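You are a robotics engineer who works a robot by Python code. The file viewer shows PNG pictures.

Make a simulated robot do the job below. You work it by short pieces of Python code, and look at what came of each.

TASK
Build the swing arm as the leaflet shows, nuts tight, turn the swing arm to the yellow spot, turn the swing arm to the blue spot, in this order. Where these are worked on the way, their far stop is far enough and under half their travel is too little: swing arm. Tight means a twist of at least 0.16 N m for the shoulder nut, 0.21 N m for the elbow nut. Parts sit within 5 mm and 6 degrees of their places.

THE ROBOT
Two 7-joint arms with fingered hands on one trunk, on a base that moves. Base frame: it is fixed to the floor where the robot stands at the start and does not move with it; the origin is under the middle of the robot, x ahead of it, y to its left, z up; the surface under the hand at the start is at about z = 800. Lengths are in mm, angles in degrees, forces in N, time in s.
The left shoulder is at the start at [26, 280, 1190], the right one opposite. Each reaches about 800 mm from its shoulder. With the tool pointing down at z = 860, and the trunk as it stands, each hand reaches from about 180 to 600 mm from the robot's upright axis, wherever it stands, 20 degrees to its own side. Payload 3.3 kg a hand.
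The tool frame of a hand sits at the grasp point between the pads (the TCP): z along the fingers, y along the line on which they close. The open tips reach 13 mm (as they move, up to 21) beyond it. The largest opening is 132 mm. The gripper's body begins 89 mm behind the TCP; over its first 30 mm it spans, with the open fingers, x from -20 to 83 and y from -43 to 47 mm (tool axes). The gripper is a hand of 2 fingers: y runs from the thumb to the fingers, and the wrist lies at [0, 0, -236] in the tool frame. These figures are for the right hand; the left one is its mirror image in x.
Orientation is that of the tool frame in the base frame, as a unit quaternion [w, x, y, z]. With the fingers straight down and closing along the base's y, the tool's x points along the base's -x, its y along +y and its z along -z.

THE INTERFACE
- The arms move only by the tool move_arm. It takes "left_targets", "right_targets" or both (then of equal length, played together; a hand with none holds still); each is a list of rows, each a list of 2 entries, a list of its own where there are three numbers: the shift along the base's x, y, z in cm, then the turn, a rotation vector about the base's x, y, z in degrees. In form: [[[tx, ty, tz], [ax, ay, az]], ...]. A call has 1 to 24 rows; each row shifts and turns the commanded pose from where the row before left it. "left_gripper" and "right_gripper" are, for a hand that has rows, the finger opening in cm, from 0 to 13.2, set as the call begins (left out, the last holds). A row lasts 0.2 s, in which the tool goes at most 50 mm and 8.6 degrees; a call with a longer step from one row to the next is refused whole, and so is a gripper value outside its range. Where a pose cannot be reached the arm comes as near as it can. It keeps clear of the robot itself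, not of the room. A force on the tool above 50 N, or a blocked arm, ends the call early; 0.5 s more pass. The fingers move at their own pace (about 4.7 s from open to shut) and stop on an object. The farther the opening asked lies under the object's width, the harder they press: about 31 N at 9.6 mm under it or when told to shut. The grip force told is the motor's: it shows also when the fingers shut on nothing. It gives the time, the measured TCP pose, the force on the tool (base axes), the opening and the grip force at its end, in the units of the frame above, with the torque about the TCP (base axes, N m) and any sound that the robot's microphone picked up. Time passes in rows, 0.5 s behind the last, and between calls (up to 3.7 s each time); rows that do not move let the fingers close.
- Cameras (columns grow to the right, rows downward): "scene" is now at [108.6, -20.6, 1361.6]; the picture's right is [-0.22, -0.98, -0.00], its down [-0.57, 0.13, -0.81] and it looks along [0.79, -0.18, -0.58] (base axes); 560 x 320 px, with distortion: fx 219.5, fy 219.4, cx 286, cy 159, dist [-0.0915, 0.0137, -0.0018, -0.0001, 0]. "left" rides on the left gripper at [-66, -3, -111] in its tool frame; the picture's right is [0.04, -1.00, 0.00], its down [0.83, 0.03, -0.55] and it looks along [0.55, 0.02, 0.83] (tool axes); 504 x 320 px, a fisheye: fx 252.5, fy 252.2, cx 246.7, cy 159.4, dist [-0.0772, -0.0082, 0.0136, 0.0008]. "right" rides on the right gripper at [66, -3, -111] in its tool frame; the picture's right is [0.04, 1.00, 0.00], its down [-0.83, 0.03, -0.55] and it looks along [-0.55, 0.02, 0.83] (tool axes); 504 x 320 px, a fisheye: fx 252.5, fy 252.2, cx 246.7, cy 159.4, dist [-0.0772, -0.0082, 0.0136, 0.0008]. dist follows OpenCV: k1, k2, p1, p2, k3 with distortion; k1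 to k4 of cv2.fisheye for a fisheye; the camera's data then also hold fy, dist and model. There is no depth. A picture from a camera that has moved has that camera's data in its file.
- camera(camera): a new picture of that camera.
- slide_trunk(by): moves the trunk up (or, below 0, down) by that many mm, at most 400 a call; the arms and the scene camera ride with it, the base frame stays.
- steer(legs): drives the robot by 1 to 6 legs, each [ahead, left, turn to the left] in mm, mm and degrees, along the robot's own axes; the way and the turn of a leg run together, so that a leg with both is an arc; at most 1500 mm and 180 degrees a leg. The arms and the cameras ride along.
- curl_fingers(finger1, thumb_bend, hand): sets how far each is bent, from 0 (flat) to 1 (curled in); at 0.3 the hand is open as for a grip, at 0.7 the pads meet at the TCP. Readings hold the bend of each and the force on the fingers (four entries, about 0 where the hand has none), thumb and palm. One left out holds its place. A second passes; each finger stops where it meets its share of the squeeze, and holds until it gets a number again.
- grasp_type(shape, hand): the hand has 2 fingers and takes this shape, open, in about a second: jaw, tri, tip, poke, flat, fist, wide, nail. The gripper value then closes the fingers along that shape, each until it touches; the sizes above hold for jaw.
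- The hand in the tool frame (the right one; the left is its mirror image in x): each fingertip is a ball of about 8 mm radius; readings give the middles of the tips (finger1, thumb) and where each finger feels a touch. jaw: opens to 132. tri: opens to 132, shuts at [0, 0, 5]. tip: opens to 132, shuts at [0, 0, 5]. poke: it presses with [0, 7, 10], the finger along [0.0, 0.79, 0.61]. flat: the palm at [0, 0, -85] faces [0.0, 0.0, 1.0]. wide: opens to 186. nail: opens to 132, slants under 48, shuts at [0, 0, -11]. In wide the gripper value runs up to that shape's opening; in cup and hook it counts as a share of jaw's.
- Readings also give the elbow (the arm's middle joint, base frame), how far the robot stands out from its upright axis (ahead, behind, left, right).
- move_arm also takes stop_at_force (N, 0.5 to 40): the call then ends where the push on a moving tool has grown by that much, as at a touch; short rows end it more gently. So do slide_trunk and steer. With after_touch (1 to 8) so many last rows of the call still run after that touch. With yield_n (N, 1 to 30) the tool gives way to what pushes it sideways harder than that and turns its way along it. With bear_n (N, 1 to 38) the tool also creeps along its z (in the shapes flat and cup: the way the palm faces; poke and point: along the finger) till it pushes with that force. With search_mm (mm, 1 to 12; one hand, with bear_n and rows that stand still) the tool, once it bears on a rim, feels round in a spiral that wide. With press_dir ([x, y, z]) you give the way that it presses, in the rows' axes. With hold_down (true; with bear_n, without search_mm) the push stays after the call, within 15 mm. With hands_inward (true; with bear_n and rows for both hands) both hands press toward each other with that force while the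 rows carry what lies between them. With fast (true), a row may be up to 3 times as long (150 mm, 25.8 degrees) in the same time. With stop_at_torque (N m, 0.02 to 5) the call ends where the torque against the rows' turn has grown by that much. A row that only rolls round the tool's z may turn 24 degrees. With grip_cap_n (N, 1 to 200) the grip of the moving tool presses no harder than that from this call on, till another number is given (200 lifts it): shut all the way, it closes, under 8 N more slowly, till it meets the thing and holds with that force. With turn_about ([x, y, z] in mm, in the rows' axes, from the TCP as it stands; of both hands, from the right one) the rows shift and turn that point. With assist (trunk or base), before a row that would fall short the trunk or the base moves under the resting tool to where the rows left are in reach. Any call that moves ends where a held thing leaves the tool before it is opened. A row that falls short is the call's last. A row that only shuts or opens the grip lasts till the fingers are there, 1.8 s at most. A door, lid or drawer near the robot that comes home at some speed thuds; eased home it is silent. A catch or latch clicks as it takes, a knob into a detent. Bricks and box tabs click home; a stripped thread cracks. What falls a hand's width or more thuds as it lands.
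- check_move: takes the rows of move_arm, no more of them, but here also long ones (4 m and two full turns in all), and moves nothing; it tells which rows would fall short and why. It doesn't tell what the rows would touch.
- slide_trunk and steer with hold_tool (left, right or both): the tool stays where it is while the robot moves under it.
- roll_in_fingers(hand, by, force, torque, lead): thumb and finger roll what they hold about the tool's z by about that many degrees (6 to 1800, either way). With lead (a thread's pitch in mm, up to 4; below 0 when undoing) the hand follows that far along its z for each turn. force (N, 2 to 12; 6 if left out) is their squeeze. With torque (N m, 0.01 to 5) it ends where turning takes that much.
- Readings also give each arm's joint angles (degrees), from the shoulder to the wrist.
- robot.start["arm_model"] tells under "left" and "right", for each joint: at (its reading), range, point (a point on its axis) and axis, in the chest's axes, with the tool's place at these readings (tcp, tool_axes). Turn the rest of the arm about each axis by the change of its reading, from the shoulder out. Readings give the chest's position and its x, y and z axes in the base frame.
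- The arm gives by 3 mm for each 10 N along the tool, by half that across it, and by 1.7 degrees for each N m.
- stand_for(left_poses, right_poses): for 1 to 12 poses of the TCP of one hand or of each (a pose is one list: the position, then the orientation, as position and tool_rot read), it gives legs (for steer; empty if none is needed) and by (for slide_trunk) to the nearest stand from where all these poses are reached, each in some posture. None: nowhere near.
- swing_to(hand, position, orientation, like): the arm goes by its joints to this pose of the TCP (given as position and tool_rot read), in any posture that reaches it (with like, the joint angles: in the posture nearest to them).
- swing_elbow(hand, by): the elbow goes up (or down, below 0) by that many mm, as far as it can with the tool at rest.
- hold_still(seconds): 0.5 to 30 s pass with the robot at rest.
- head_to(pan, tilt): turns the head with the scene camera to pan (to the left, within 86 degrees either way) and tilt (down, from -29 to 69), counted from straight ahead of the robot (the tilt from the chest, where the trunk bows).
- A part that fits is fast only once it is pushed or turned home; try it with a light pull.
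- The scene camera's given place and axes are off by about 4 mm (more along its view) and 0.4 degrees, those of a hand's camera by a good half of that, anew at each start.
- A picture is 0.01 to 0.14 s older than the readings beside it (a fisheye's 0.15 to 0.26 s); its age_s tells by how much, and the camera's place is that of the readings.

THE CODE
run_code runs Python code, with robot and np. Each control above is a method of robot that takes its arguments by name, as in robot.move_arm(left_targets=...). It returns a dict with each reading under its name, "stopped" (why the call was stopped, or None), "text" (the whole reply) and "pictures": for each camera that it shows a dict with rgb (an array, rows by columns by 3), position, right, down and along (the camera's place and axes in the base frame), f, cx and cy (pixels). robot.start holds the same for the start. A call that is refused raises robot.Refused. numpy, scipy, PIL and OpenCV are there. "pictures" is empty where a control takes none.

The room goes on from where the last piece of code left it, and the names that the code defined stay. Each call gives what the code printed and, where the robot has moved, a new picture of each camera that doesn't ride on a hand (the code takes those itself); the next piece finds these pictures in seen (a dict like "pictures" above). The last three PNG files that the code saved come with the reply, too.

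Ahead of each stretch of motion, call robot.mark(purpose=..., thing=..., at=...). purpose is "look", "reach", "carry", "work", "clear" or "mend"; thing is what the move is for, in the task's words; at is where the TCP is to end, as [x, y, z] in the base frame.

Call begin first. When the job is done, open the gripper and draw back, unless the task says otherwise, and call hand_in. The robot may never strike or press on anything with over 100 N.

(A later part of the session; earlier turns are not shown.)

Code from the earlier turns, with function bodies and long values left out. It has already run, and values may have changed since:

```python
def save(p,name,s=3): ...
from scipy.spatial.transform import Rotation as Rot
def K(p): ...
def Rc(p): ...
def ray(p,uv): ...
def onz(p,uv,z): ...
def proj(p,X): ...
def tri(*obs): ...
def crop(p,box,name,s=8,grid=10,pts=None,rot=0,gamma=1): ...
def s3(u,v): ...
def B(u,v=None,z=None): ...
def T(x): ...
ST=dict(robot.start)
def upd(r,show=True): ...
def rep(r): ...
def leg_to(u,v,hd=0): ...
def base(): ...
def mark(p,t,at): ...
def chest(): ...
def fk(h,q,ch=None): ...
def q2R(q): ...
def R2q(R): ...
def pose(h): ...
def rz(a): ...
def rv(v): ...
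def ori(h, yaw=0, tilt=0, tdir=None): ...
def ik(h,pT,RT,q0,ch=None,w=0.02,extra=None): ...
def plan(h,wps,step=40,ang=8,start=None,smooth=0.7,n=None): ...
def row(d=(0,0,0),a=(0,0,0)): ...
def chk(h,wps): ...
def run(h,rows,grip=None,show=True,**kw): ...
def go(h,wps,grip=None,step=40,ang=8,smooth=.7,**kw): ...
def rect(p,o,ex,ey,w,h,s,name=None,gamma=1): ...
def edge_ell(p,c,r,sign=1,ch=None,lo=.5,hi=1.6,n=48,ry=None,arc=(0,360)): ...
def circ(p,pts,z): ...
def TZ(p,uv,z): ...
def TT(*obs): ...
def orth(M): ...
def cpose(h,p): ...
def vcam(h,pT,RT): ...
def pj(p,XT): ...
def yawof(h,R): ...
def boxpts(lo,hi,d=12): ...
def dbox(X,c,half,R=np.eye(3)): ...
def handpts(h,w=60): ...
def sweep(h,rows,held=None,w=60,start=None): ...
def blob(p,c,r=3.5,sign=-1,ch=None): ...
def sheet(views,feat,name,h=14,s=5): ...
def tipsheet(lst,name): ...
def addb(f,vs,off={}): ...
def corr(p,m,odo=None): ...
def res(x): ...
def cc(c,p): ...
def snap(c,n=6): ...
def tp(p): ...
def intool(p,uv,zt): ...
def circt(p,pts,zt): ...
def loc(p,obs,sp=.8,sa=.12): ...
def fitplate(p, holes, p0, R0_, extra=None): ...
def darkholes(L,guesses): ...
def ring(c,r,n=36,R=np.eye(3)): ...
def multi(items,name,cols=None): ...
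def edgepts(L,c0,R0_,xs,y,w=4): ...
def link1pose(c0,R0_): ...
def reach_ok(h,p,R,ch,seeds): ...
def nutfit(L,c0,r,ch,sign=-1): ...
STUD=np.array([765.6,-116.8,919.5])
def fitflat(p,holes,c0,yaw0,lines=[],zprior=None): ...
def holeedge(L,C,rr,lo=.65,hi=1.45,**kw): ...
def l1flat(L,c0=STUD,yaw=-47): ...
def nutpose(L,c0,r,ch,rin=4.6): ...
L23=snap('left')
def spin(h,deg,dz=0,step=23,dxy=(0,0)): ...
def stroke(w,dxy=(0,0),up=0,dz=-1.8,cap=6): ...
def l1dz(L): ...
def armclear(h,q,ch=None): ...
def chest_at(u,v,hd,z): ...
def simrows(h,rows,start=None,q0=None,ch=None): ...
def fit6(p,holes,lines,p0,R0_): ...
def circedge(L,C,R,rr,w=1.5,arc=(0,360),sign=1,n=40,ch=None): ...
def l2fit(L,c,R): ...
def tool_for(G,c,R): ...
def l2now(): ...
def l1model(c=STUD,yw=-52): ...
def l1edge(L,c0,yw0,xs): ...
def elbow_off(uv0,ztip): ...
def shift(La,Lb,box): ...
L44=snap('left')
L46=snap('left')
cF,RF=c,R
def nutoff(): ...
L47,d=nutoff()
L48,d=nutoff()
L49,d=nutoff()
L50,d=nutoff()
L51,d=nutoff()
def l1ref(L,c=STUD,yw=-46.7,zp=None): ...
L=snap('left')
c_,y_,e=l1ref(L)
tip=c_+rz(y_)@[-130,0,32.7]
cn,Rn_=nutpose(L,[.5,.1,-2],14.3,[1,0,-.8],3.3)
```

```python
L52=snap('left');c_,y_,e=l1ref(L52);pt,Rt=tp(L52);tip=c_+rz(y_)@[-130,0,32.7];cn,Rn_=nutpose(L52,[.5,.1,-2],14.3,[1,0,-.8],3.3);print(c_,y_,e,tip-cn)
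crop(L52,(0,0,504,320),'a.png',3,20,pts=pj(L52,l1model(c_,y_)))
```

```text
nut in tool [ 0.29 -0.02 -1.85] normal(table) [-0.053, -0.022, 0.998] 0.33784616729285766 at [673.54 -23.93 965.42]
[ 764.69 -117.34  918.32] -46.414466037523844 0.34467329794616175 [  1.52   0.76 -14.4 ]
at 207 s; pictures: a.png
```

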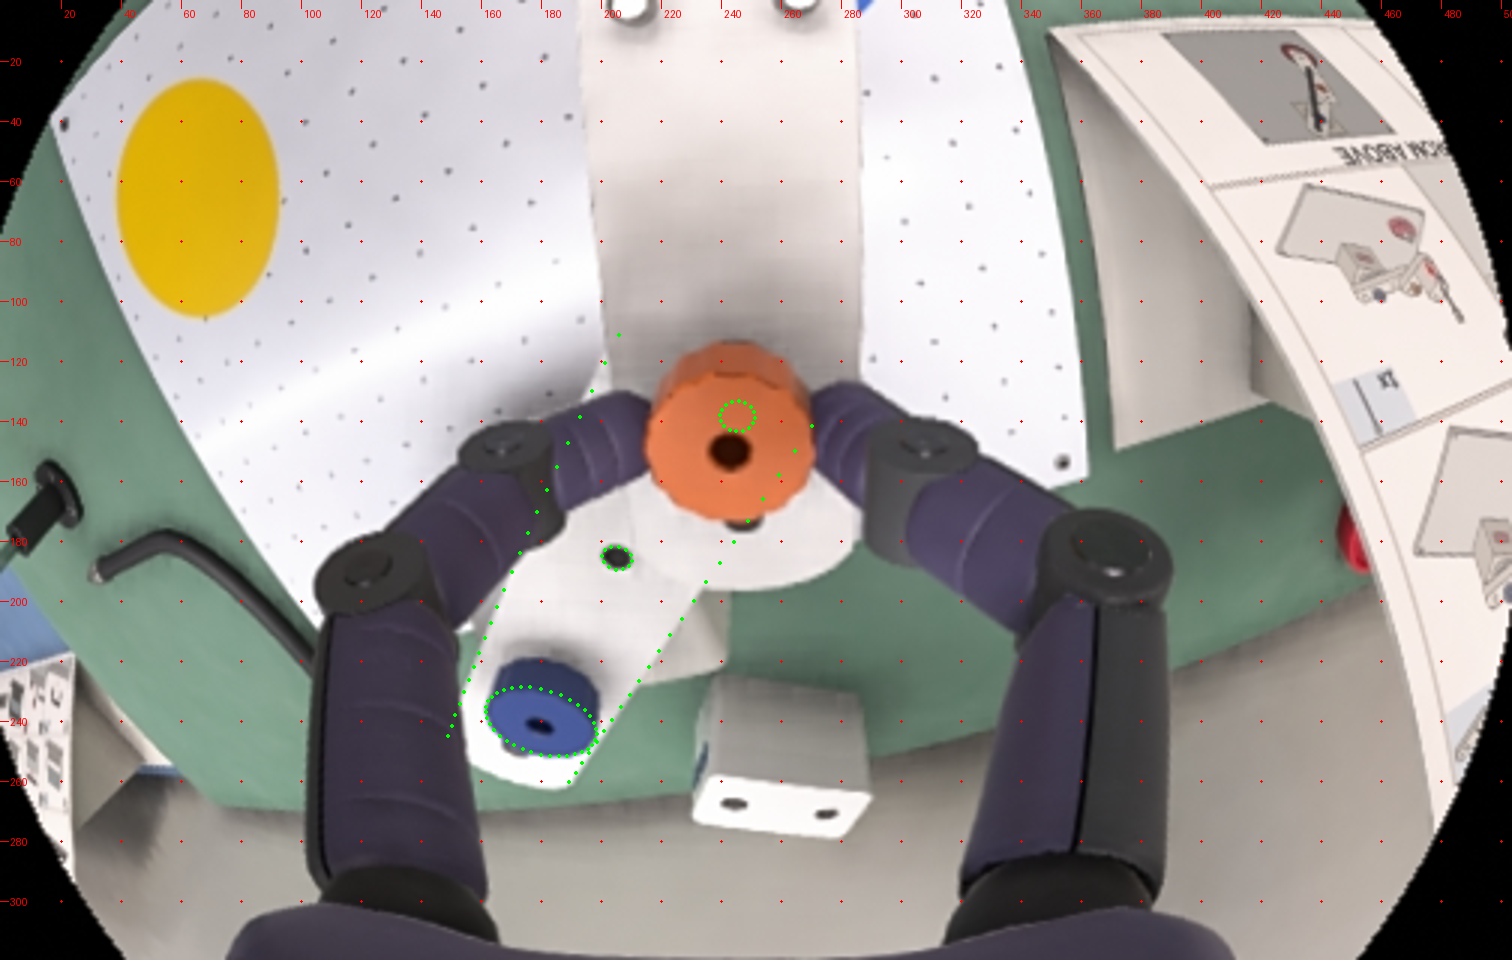

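```python
r=run('left',[row((.6,.3,0))]+[row()]*4+spin('left',215,step=20)+[row()]*2,bear_n=2.5,stop_at_torque=.12)
```

```text
t 210.5 stopped: None
   left_mean force : [-1.02, 1.97, 1.86]
   left_touch : [[0.7, 13.7, 4.0], [1.2, -13.4, 4.1]]
   right_mean force : [-0.26, 0.13, 0.14]
   left joints allow a turn about the tool's z of : [10.0, -330.0]
   left T [675.5 -23.5 955.9] F [-1.4  1.6  1.4] M [-0.01 -0.01  0.04] w 25.4 g 16.2 j [  16   90  -70  123  -40  -26 -159]
   right T [ 257.5 -607.5 1420.1] F [ 0.3 -0.8  0.7] M [0.01 0.   0.01] w 131.9 g 0.0 j [ 156   18 -125   94  -84   60   58]
at 211 s; pictures: scene
```

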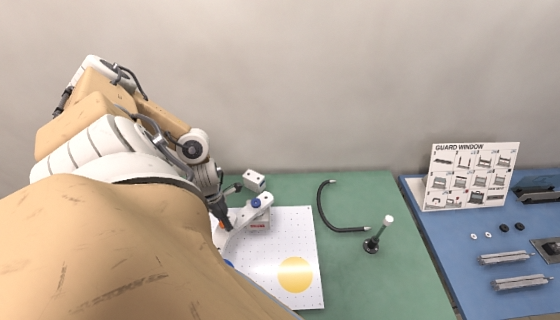

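```python
L53=snap('left');pt,Rt=tp(L53);cn,Rn_=nutpose(L53,[.5,.1,-2],14.3,[1,0,-.8],3.3);c,R=l2fit(L53,cF,RF)
crop(L53,(0,0,504,320),'a.png',3,20,pts=pj(L53,l1model(STUD,-46.2)))
```

```text
nut in tool [ 0.8   0.04 -2.21] normal(table) [0.011, 0.017, 1.0] 0.23709898593465387 at [675.43 -22.35 959.21]
forearm [675.44 -23.19 941.48] [-16.74  -2.75  -2.04] 0.28
at 211 s; pictures: a.png
```

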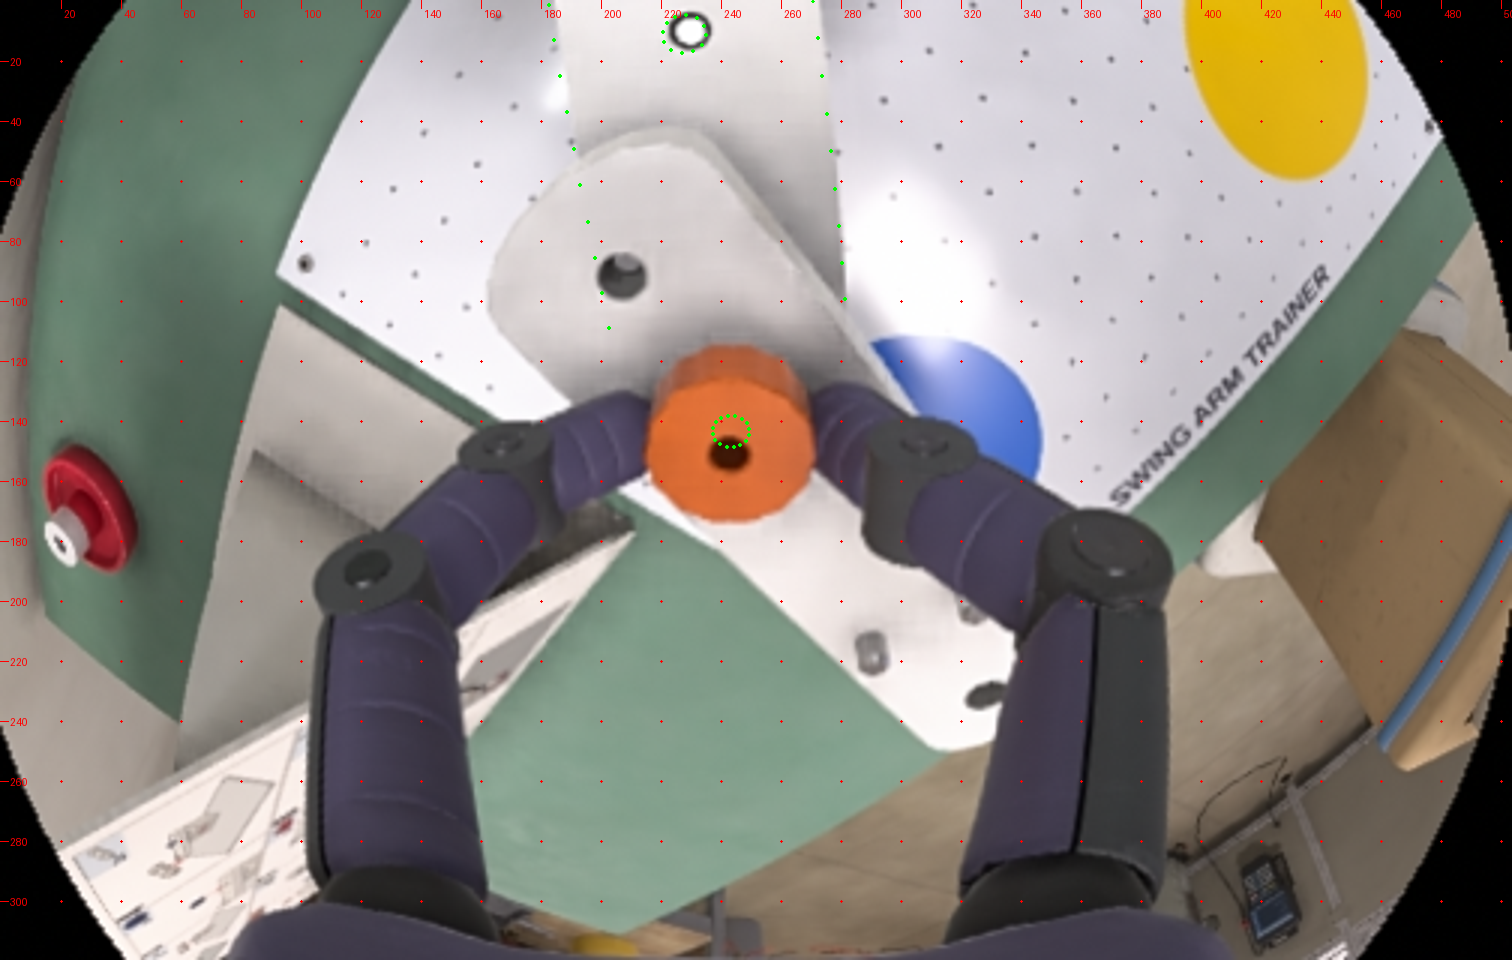

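```python
def stroke(w,dxy=(0,0),up=0,dz=-1.8,cap=6,tq=.12):
    j=ST['left_joint angles'][6]
    run('left',[row()]*2+[row((dxy[0],dxy[1],up))]+spin('left',-(160-j)),grip=w+9,show=False)
    run('left',[row()]*2,grip=w-10,grip_cap_n=cap,show=False)
    La=snap('left',3)
    r=run('left',spin('left',ST['left_joint angles'][6]+160,dz,step=20),stop_at_torque=tq);return r,La
r,La=stroke(28.6,dxy=(-.4,.9),up=2.3,dz=-.9,cap=16)
```

```text
t 220.0 stopped: None
   left_touch : [[-1.0, 15.4, 5.1], [0.5, -12.6, 5.3]]
   left joints allow a turn about the tool's z of : [10.0, -330.0]
   left T [674.1 -22.3 955.8] F [ 0.5 -2.4  0.1] M [-0.01 -0.07  0.04] w 22.2 g 12.9 j [   6   91  -61  124  -40  -26 -160]
   right T [ 257.8 -607.8 1420.1] F [ 0.4 -0.2 -0.6] M [0.03 0.02 0.03] w 131.9 g 0.1 j [ 156   19 -125   94  -84   60   58]
at 220 s; pictures: scene
```

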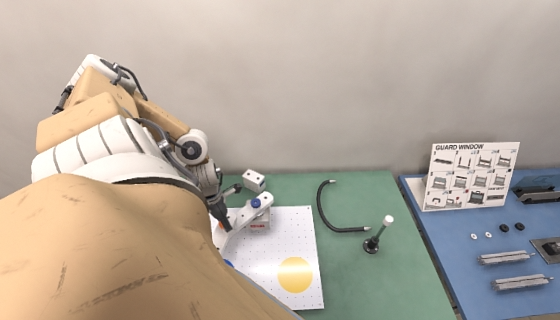

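```python
def elbchk():
    L=snap('left');pt,Rt=tp(L);cn,Rn_=nutpose(L,[.5,.1,-1.5],14.3,[1,0,-.8],3.3);c,R=l2fit(L,np.array([675.8,-23,940.3]),rz(-16.6)@rv([0,-1.5,0]));print('tcp',pt)
    multi([(La,(150,60,350,250),4,10),(L,(150,60,350,250),4,10)],'a.png');return L,pt,cn,c,R
L54,pt,cn,c,R=elbchk()
```

```text
nut in tool [ 0.04  1.68 -2.4 ] normal(table) [-0.003, 0.003, 1.0] 0.2623373052585949 at [676.08 -20.33 958.95]
forearm [675.25 -23.46 941.69] [-16.49  -2.12  -0.03] 0.57
tcp [674.77 -21.4  956.55]
at 220 s; pictures: a.png
```

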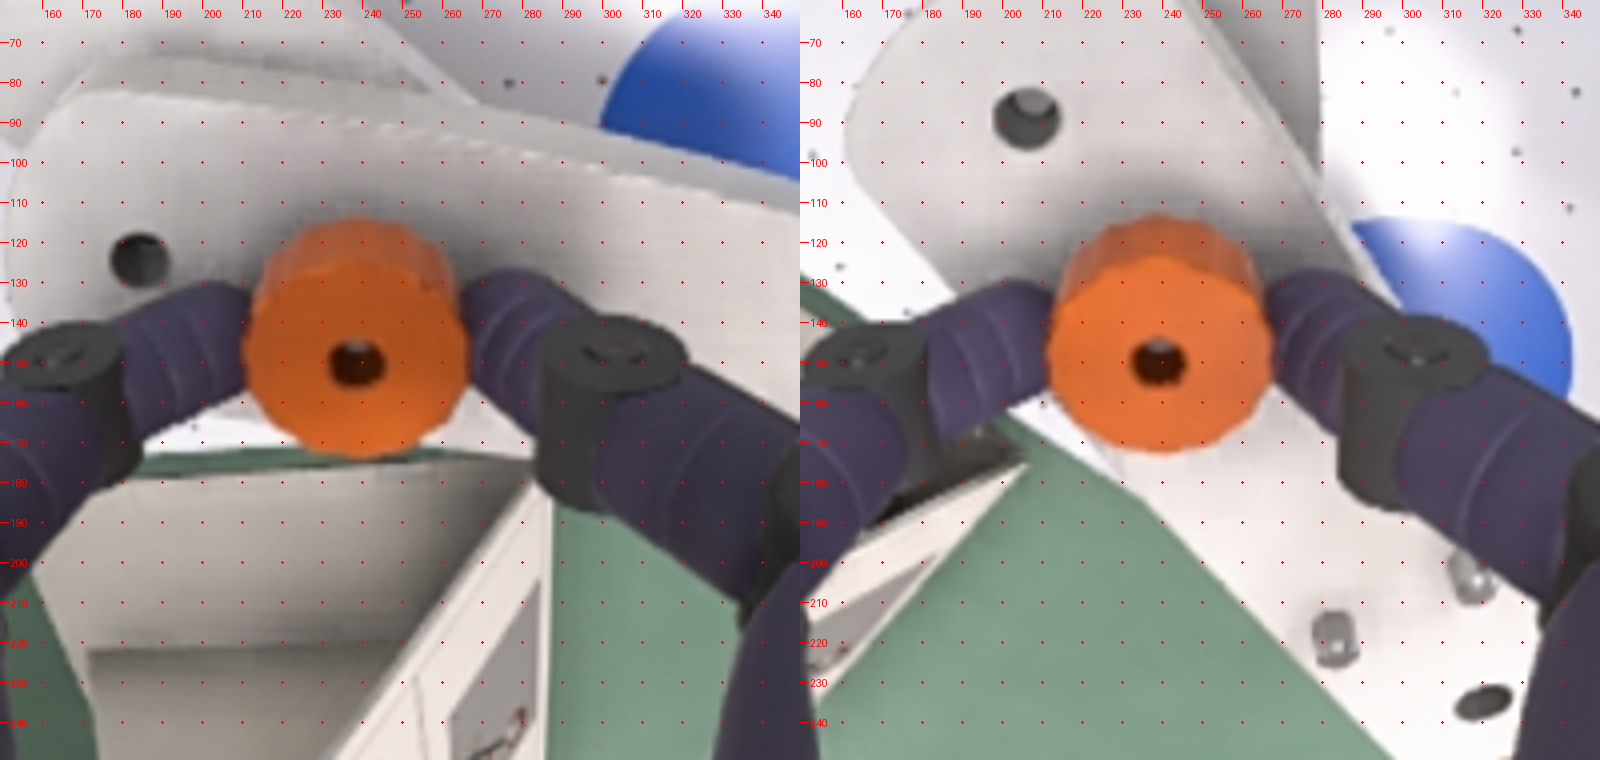

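```python
def nutxy(L,zt=-1.5):
    pt,Rt=tp(L);uv=blob(L,pj(L,pt+Rt@[0,0,zt]),12,ch=[1,0,0]);ki=edge_ell(L,uv,6.8,ch=[1,0,0],ry=5.8,lo=.6,hi=1.5);o=circt(L,ki[1],zt);return Rt@[o[0],o[1],0],o
def stroke2(w,zt,dz=-.9,cap=18,tq=.12):
    j=ST['left_joint angles'][6];zn=(pose('left')[0][2]+tp(snap('left',1))[0][2])/2
    run('left',[row()]*2+[row((0,0,np.clip(zt-zn,0,2)))]+spin('left',-(160-j))+[row()]*2,grip=w+9,show=False)
    La=snap('left',3);d,o=nutxy(La);print('off',o)
    run('left',[row((d[0]*.8,d[1]*.8,0))]+[row()],grip=w-10,grip_cap_n=cap,show=False)
    r=run('left',spin('left',ST['left_joint angles'][6]+160,dz,step=20),stop_at_torque=tq);return r,La
for i in range(3):
    r,La=stroke2(28.6,957)
    if r['stopped'] or abs(r['left_wrist_torque'][2])>.1: break
```

```text
off [1.12 0.58 3.38]
t 229.6 stopped: None
   left_touch : [[1.0, 14.8, 4.7], [-1.4, -13.8, 3.4]]
   left joints allow a turn about the tool's z of : [10.0, -330.0]
   left T [675.4 -21.8 955.9] F [ 1.8 -2.5  0.7] M [-0.02  0.    0.02] w 24.5 g 18.1 j [   1   90  -56  123  -39  -26 -160]
   right T [ 257.5 -607.8 1420.2] F [-1.   0.2 -0.1] M [ 0.01 -0.01  0.03] w 131.9 g 0.2 j [ 156   19 -125   94  -84   60   58]
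off [-0.12  0.09  3.46]
t 239.7 stopped: stopped in row 17 (left hand): the torque grew by the amount asked; the commanded pose is now the measured one
   left_touch : [[-1.0, 12.7, 5.4], [-1.5, -13.3, 4.1]]
   left joints allow a turn about the tool's z of : [50.0, -290.0]
   stopped in row 17 (left hand) : the torque grew by the amount asked; the commanded pose is now the measured one
   left T [673.  -20.5 956.2] F [-3.7  1.   1.3] M [-0.01  0.03 -0.18] w 23.5 g 17.9 j [  -3   91  -52  123  -39  -25 -118]
   right T [ 257.5 -607.8 1419.9] F [-0.2 -0.8  0.2] M [ 0.01  0.02 -0.02] w 131.9 g 0.1 j [ 156   18 -125   94  -84   60   58]
at 240 s; pictures: scene
```

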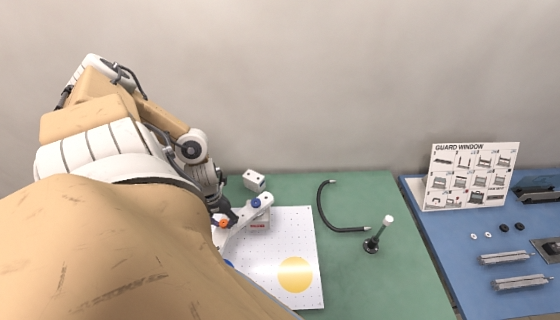

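```python
L55,pt,cn,c,R=elbchk();crop(L55,(0,0,504,320),'b.png',3,20)
```

```text
nut in tool [-4.06 -0.77 -5.11] normal(table) [-0.186, 0.004, 0.983] 1.6748430703199249 at [677.55 -21.23 961.33]
forearm [678.52 -21.4  939.53] [-17.02   0.33  -0.87] 0.26
tcp [673.61 -19.75 956.28]
at 240 s; pictures: a.png, b.png
```

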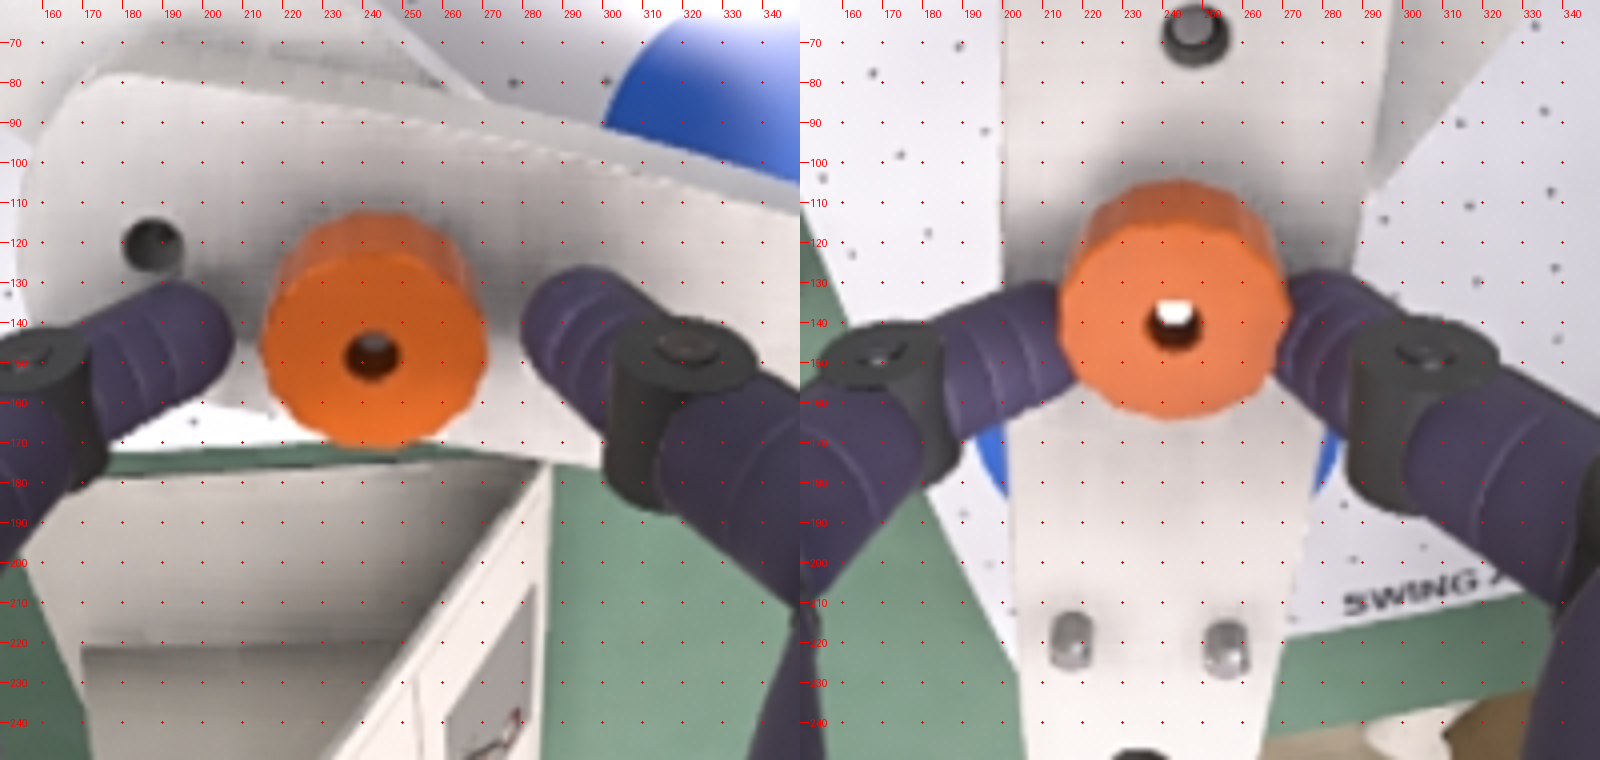

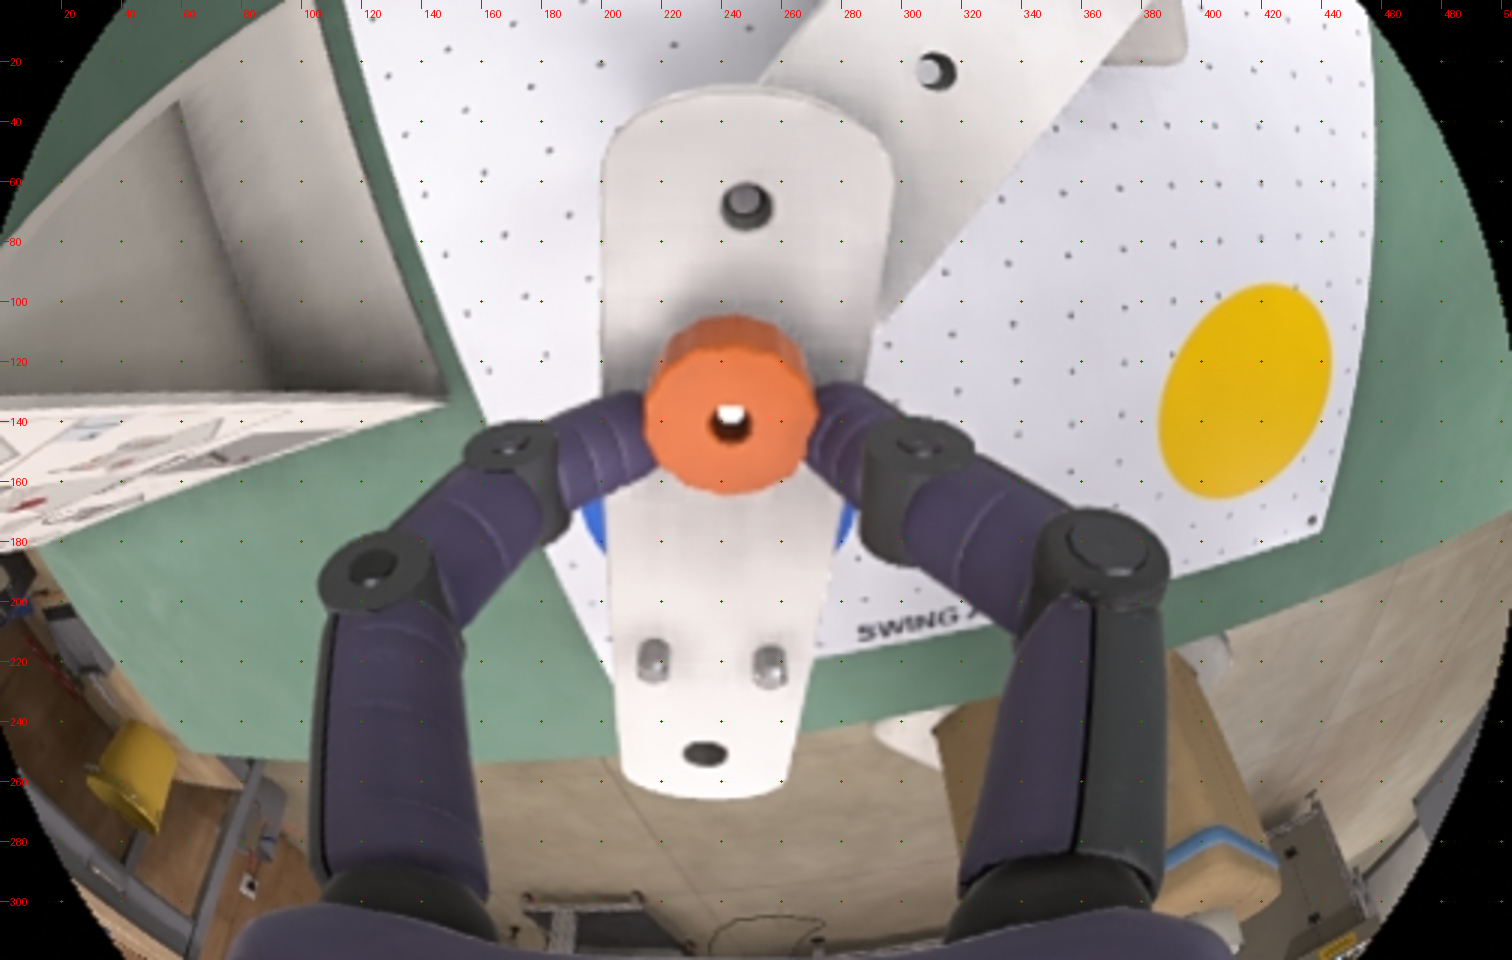

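```python
d,o=nutxy(L55);print(o)
run('left',[row()]*2+[row((d[0],d[1],-.4))]+spin('left',-60)+[row()]*2,grip=39,show=False)
La=snap('left');d,o=nutxy(La);print(o,tp(La)[0])
r=run('left',[row((d[0]*.8,d[1]*.8,0))]+[row()]*4,grip=14,grip_cap_n=200)
LA=snap('left')
r=run('left',spin('left',48,step=2),stop_at_torque=0.27)
LB=snap('left')
multi([(LA,(180,90,310,210),6,10),(LB,(180,90,310,210),6,10)],'a.png')
```

```text
[-4.53 -0.59  3.53]
[2.03 2.67 3.38] [679.64 -21.11 955.11]
t 244.4 stopped: None
   left_mean force : [0.15, -0.21, 0.1]
   left_touch : [[1.5, 14.3, 5.1], [0.0, -13.6, 4.1]]
   right_mean force : [-0.12, -0.05, -0.12]
   left joints allow a turn about the tool's z of : [110.0, -230.0]
   left T [676.1 -21.3 955.7] F [-0.4  0.2  0.2] M [-0.04  0.02  0.02] w 25.0 g 14.2 j [ -3  90 -52 122 -41 -25 -58]
   right T [ 257.4 -607.5 1420.2] F [-0.8  0.4  0.3] M [-0.02 -0.    0.01] w 131.9 g 0.1 j [ 156   19 -125   94  -84   60   58]
t 249.0 stopped: stopped in row 11 (left hand): the torque grew by the amount asked; the commanded pose is now the measured one
   left_touch : [[0.7, 15.6, 3.4], [-0.4, -13.5, 3.6]]
   left joints allow a turn about the tool's z of : [90.0, -240.0]
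   stopped in row 11 (left hand) : the torque grew by the amount asked; the commanded pose is now the measured one
   left T [677.1 -22.6 955. ] F [-0.9  0.3 -0.3] M [0.04 0.02 0.26] w 26.4 g 31.2 j [ -2  90 -51 122 -42 -25 -76]
   right T [ 257.2 -608.8 1419.8] F [0.6 1.4 0.1] M [0.   0.02 0.  ] w 131.9 g 0.0 j [ 156   19 -125   94  -84   60   58]
at 249 s; pictures: scene, a.png
```

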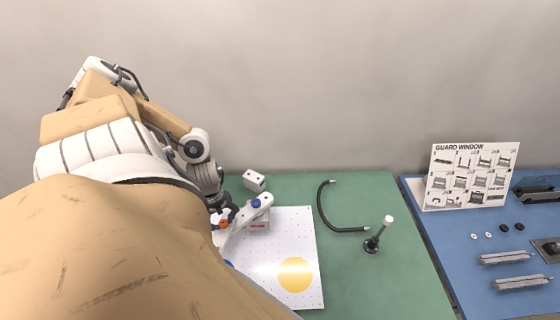

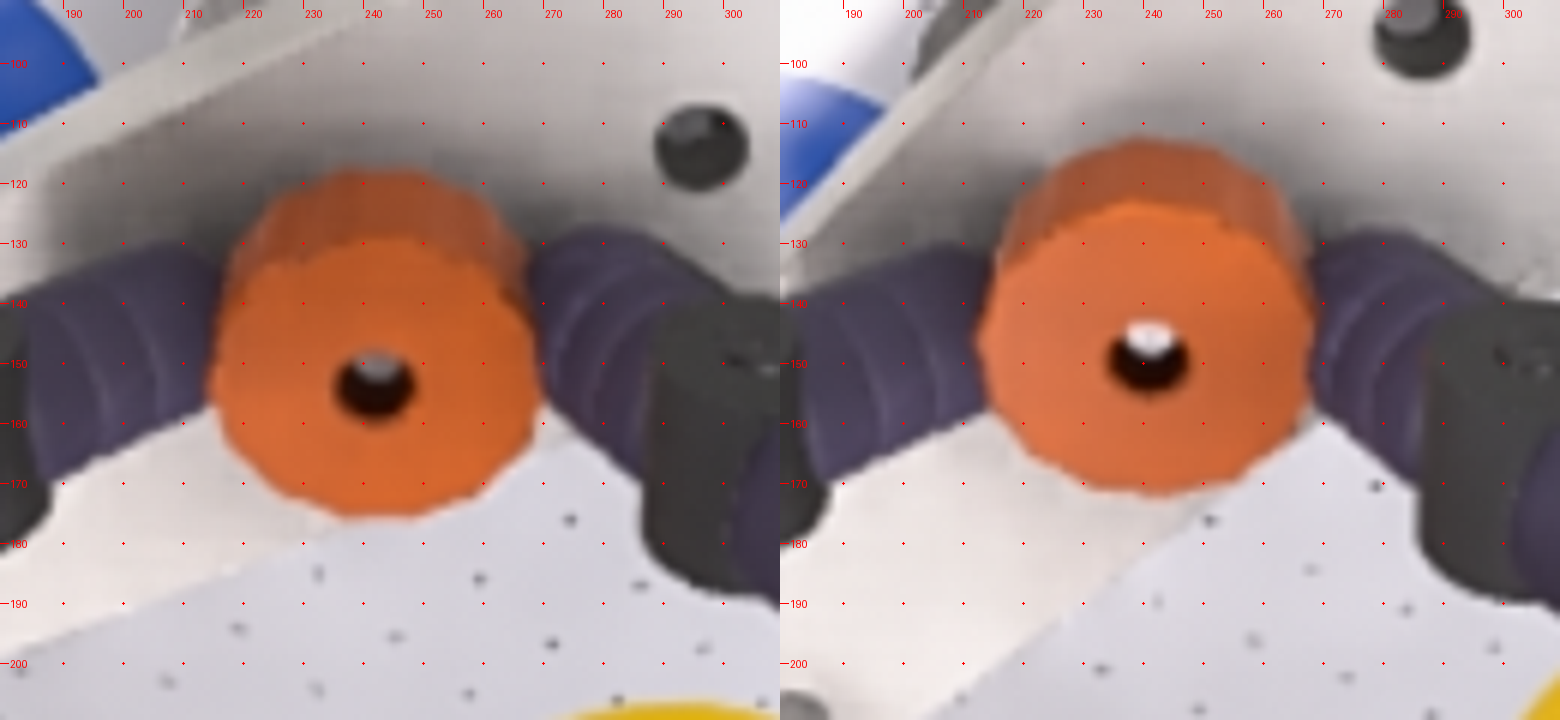

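```python
print([upd(robot.hold_still(seconds=.5),False)['left_wrist_torque'][2] for _ in range(4)])
k1=edge_ell(L44,(285.6,271),11,ry=5);k2=edge_ell(L44,(265.4,301.3),8.3,ry=2.9)
for z in(870,871,872):
    C1,C2=circ(L44,k1[1],z),circ(L44,k2[1],z);yb=np.degrees(np.arctan2(*(C2-C1)[[1,0]]));print(z,C1,C2,np.linalg.norm((C1-C2)[:2]),yb)
    print([(rz(-yb)@(TZ(L44,uv,z)-[C1[0],C1[1],z]))[:2] for uv in[(290,254.8),(240.5,280),(310,283),(260,309)]], rz(-yb)@(TZ(L44,(280,179.7),z-70)-[C1[0],C1[1],z]))
print('red',TT((L46,blob(L46,(196.5,296.3),3)),(L51,blob(L51,(191.5,291),3)),(L53,blob(L53,(20,181),3)),(L23,blob(L23,(42,228),3))))
# wall
print(TZ(L53,(10,100),800.3),TZ(L44,(160,186),800.3),TZ(L44,(225,268),800.3))
BX=np.array([930.3,-111,870.3]);YB=57.4
g=BX+rz(YB)@[42,0,-30]
W=[([680,-25,1000],None),([800,-70,1030],ori('left',-60)),([g[0],g[1],1040],ori('left',YB))]
print(yawof('left',pose('left')[1]))
rows=plan('left',W,35,8.4);sweep('left',rows,w=70);q=simrows('left',rows);print(robot.check_move(left_targets=rows[:24])['text'])
```

```text
[0.24, 0.21, 0.26, 0.16]
870 [ 929.42 -108.3     6.94] [956.97 -65.54   6.45] 50.862527684075474 57.199381129776675
[array([-18.92,  -3.49]), array([ 15.56, -25.76]), array([15.98, 23.44]), array([68.68, -0.11])] [-18.53  -2.35 -70.  ]
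871 [ 929.06 -110.      6.85] [956.27 -67.78   6.37] 50.2257907639112 57.19958282673751
[array([-18.69,  -3.45]), array([ 15.37, -25.44]), array([15.78, 23.14]), array([67.82, -0.11])] [-17.65  -2.05 -70.  ]
872 [ 928.7  -111.7     6.77] [955.57 -70.01   6.29] 49.58905469410992 57.199788033984156
[array([-18.45,  -3.4 ]), array([ 15.17, -25.12]), array([15.58, 22.85]), array([66.96, -0.11])] [-16.77  -1.74 -70.  ]
red (array([935.98, 333.97, 846.35]), [[-0.2, -0.3], [-0.7, 0.2], [0.0, 1.5], [0.5, -0.7]])
[1017.74  211.02  800.3 ] [1012.79 -154.31  800.3 ] [1015.33  -25.11  800.3 ]
-148.67516648835453
26 rows {('hand', 'leaflet'): (74, 2), ('hand', 'ped'): (79, 0), ('hand', 'link1'): (31, 0), ('hand', 'estud'): (17, 0), ('hand', 'link2'): (21, 0)}
q end [ 76.  54. -86.  18. -80.   4.  73.] max err 0.1 arm clear 187
every row is in reach
left fingertips at the last pose, as now bent (base frame): [[891.0, -320.0, 1034.0], [875.0, -286.0, 1035.0]]
at 251 s; pictures: scene
```

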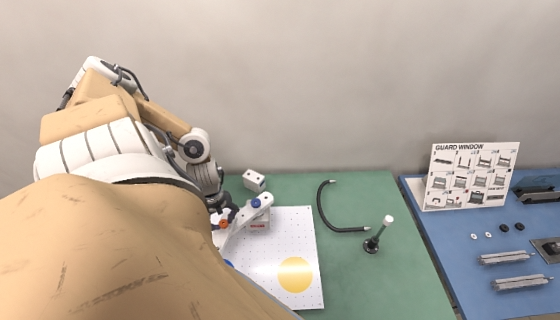

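```python
r=run('left',spin('left',6,step=1.5)+[row()],stop_at_torque=0.16)
print([upd(robot.hold_still(seconds=.5),False)['left_wrist_torque'][2] for _ in range(3)])
LC=snap('left');multi([(LB,(180,90,310,210),6,10),(LC,(180,90,310,210),6,10)],'a.png')
```

```text
t 252.8 stopped: stopped in row 5 (left hand): the torque grew by the amount asked; the commanded pose is now the measured one
   left_touch : [[0.4, 15.2, 4.1], [0.5, -13.3, 2.2]]
   left joints allow a turn about the tool's z of : [90.0, -250.0]
   stopped in row 5 (left hand) : the torque grew by the amount asked; the commanded pose is now the measured one
   left T [677.4 -22.3 955.2] F [0.4 0.9 0.2] M [-0.03 -0.01  0.36] w 26.4 g 31.0 j [ -2  90 -51 122 -42 -25 -80]
   right T [ 257.7 -608.8 1419.8] F [ 0.4  0.7 -0.2] M [0.   0.02 0.01] w 131.9 g 0.0 j [ 156   19 -125   94  -84   60   58]
[0.33, 0.37, 0.36]
at 254 s; pictures: scene, a.png
```

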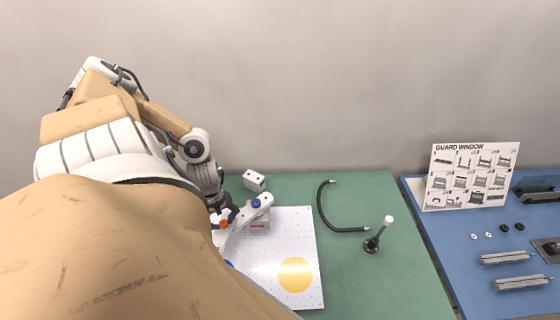

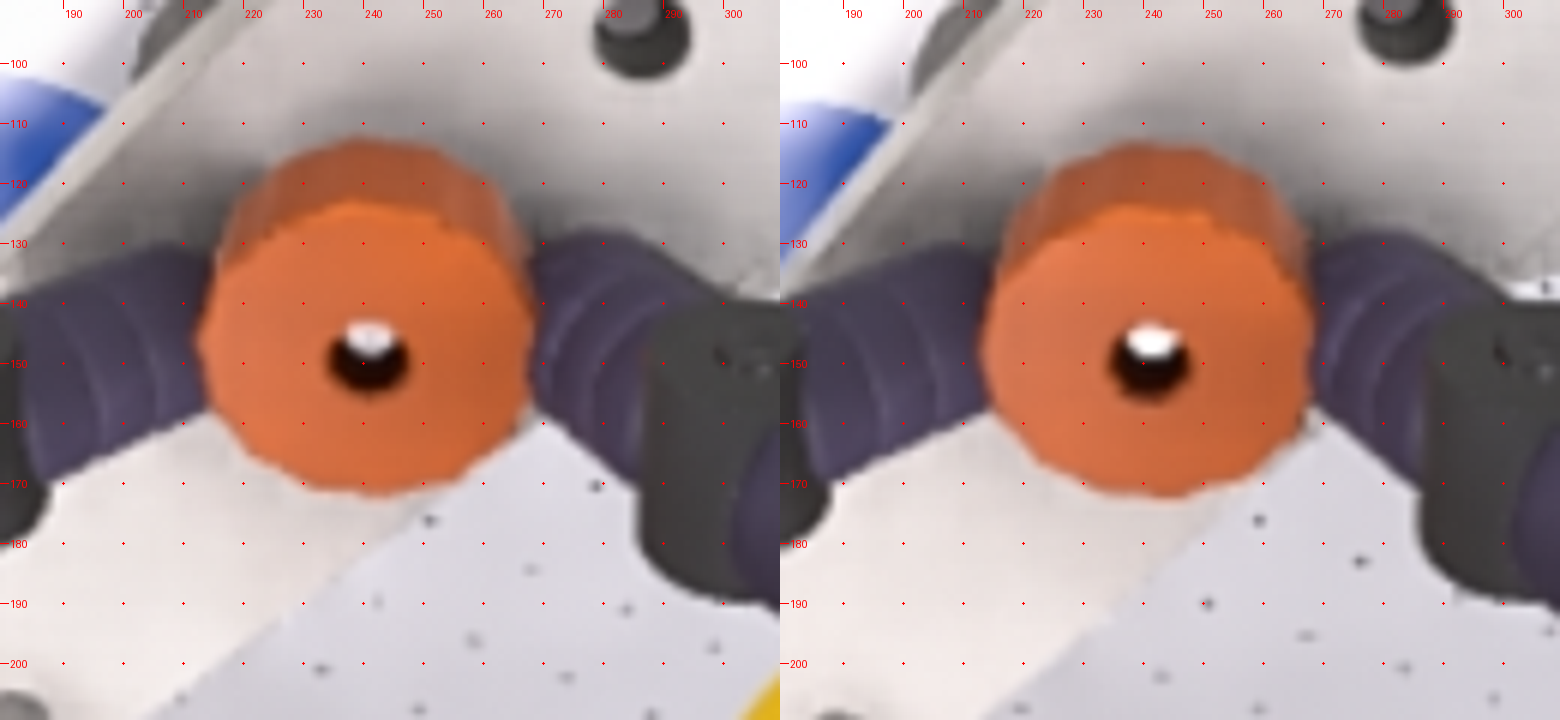

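```python
mark('clear','elbow nut',[680,-25,1000])
run('left',[row()]*3,grip=72,show=False)
mark('reach','head',g)
W=[([679,-24,1000],None),([800,-70,1030],ori('left',-60)),([g[0],g[1],1040],ori('left',YB))]
r=run('left',plan('left',W,35,8.4))
if not r['stopped'] and np.linalg.norm(pose('left')[0][:2]-g[:2])<5:
    r=upd(robot.slide_trunk(by=-198))
```

```text
t 262.1 stopped: None
   left joints allow a turn about the tool's z of : [280.0, -100.0]
   left T [ 955.5  -73.7 1040.2] F [0.5 0.1 1.1] M [-0.    0.02  0.01] w 72.6 g 0.0 j [ 77  54 -93  19 -79  10  76]
   right T [ 258.4 -609.3 1419.6] F [ 0.   0.7 -0.2] M [-0.04 -0.01 -0.01] w 131.9 g 0.1 j [ 156   19 -125   94  -84   60   58]
t 265.0 stopped: None
   left T [954.7 -74.9 842. ] F [ 0.1 -0.2  0.1] M [ 0.03 -0.02  0.  ] w 72.6 g 0.0 j [ 76  55 -80  18 -81   0  71]
   right T [ 258.4 -609.4 1223.1] F [ 0.5 -0.3 -0.6] M [ 0.04 -0.03  0.02] w 131.9 g 0.0 j [ 158   19 -124   95  -84   60   59]
at 265 s; pictures: scene
```

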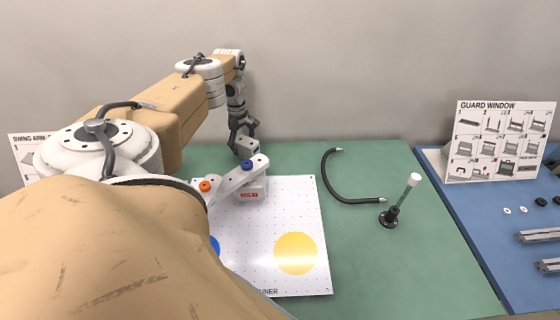

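```python
def edgex(L,c0,R0_,ys,x_,w=4):
    return edgepts(L,c0,R0_@rz(90),ys,-x_,w)
def boxfit(L,c,R):
    for w in(3,1.2):
        hl=[((x_,0),rr,circedge(L,c+R@[x_,0,0],R,rr,w)) for x_,rr in((0,6.8),(50,6.3))]
        ln=[(1,y_,edgepts(L,c,R,np.linspace(-12,60,18),y_,w)) for y_ in(-24,24)]+[(0,x_,edgex(L,c,R,np.linspace(-18,18,10),x_,w)) for x_ in(-18.3,67.8)]
        c,R,e=fit6(L,hl,ln,c,R)
    print('head',c,Rot.from_matrix(R).as_euler('ZYX',degrees=True),round(e,2));return c,R
def boxmodel(c,R): return np.vstack([[c+R@[x_,y_,z_] for x_ in np.linspace(-18.3,67.8,15) for y_ in(-24,24) for z_ in(0,)],[c+R@[x_,y_,z_] for y_ in np.linspace(-24,24,9) for x_,z_ in((-18.3,0),(67.8,0),(-18.3,-70))],ring(c,6.8,20,R),ring(c+R@[50,0,0],6.3,20,R)])
L56=snap('left');pt,Rt=tp(L56);c,R=boxfit(L56,BX,rz(YB));print(pt,R.T@(pt-c))
crop(L56,(0,0,504,320),'a.png',3,20,pts=pj(L56,boxmodel(c,R)))
```

```text
head [ 929.05 -110.04  872.47] [56.79  1.65 -1.13] 0.18
[955.72 -74.09 841.46] [ 45.56  -2.03 -29.76]
at 265 s; pictures: a.png
```

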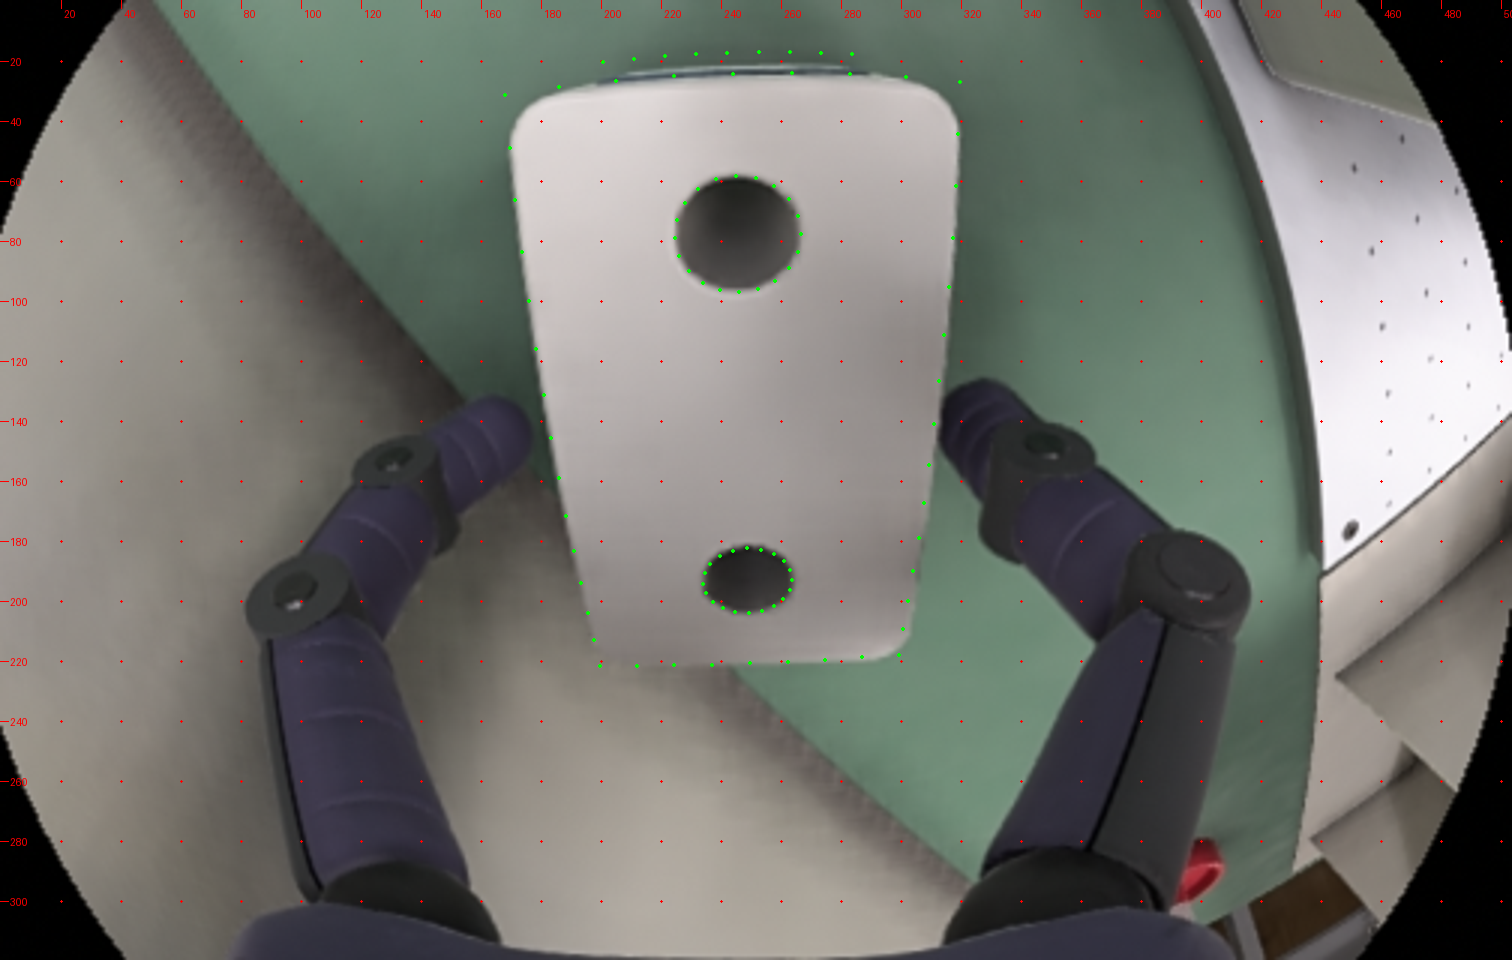

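```python
d=rz(57)@[-2.5,2.2,0]
r=run('left',[row(d)]+[row()]*6,grip=32)
L57=snap('left')
mark('carry','head',[601,0,980])
r=upd(robot.slide_trunk(by=235))
```

```text
t 267.3 stopped: None
   left_mean force : [-0.18, -0.12, 0.04]
   left_touch : [[-0.2, 26.2, 5.0], [0.3, -24.0, 4.0]]
   right_mean force : [-0.01, -0.05, -0.07]
   left joints allow a turn about the tool's z of : [280.0, -110.0]
   left T [948.8 -75.8 841.7] F [ 0.5 -0.3  0.3] M [-0.05  0.02 -0.02] w 44.5 g 31.0 j [ 72  60 -73  29 -82  -5  77]
   right T [ 258.9 -608.  1223.5] F [ 0.2  0.4 -0.1] M [ 0.03 -0.    0.02] w 131.9 g 0.1 j [ 158   19 -124   95  -84   60   59]
t 270.8 stopped: None
   left_touch : [[-0.3, 26.1, 5.4], [0.7, -24.9, 4.1]]
   left T [ 950.3  -75.1 1076. ] F [-0.2 -1.1 -0.9] M [-0.    0.02 -0.02] w 44.5 g 31.4 j [ 70  56 -60  17 -83 -16  67]
   right T [ 258.4 -607.6 1456.7] F [-0.5 -0.4 -0.1] M [0.04 0.02 0.03] w 131.9 g 0.1 j [ 156   19 -125   94  -84   60   58]
at 271 s; pictures: scene
```

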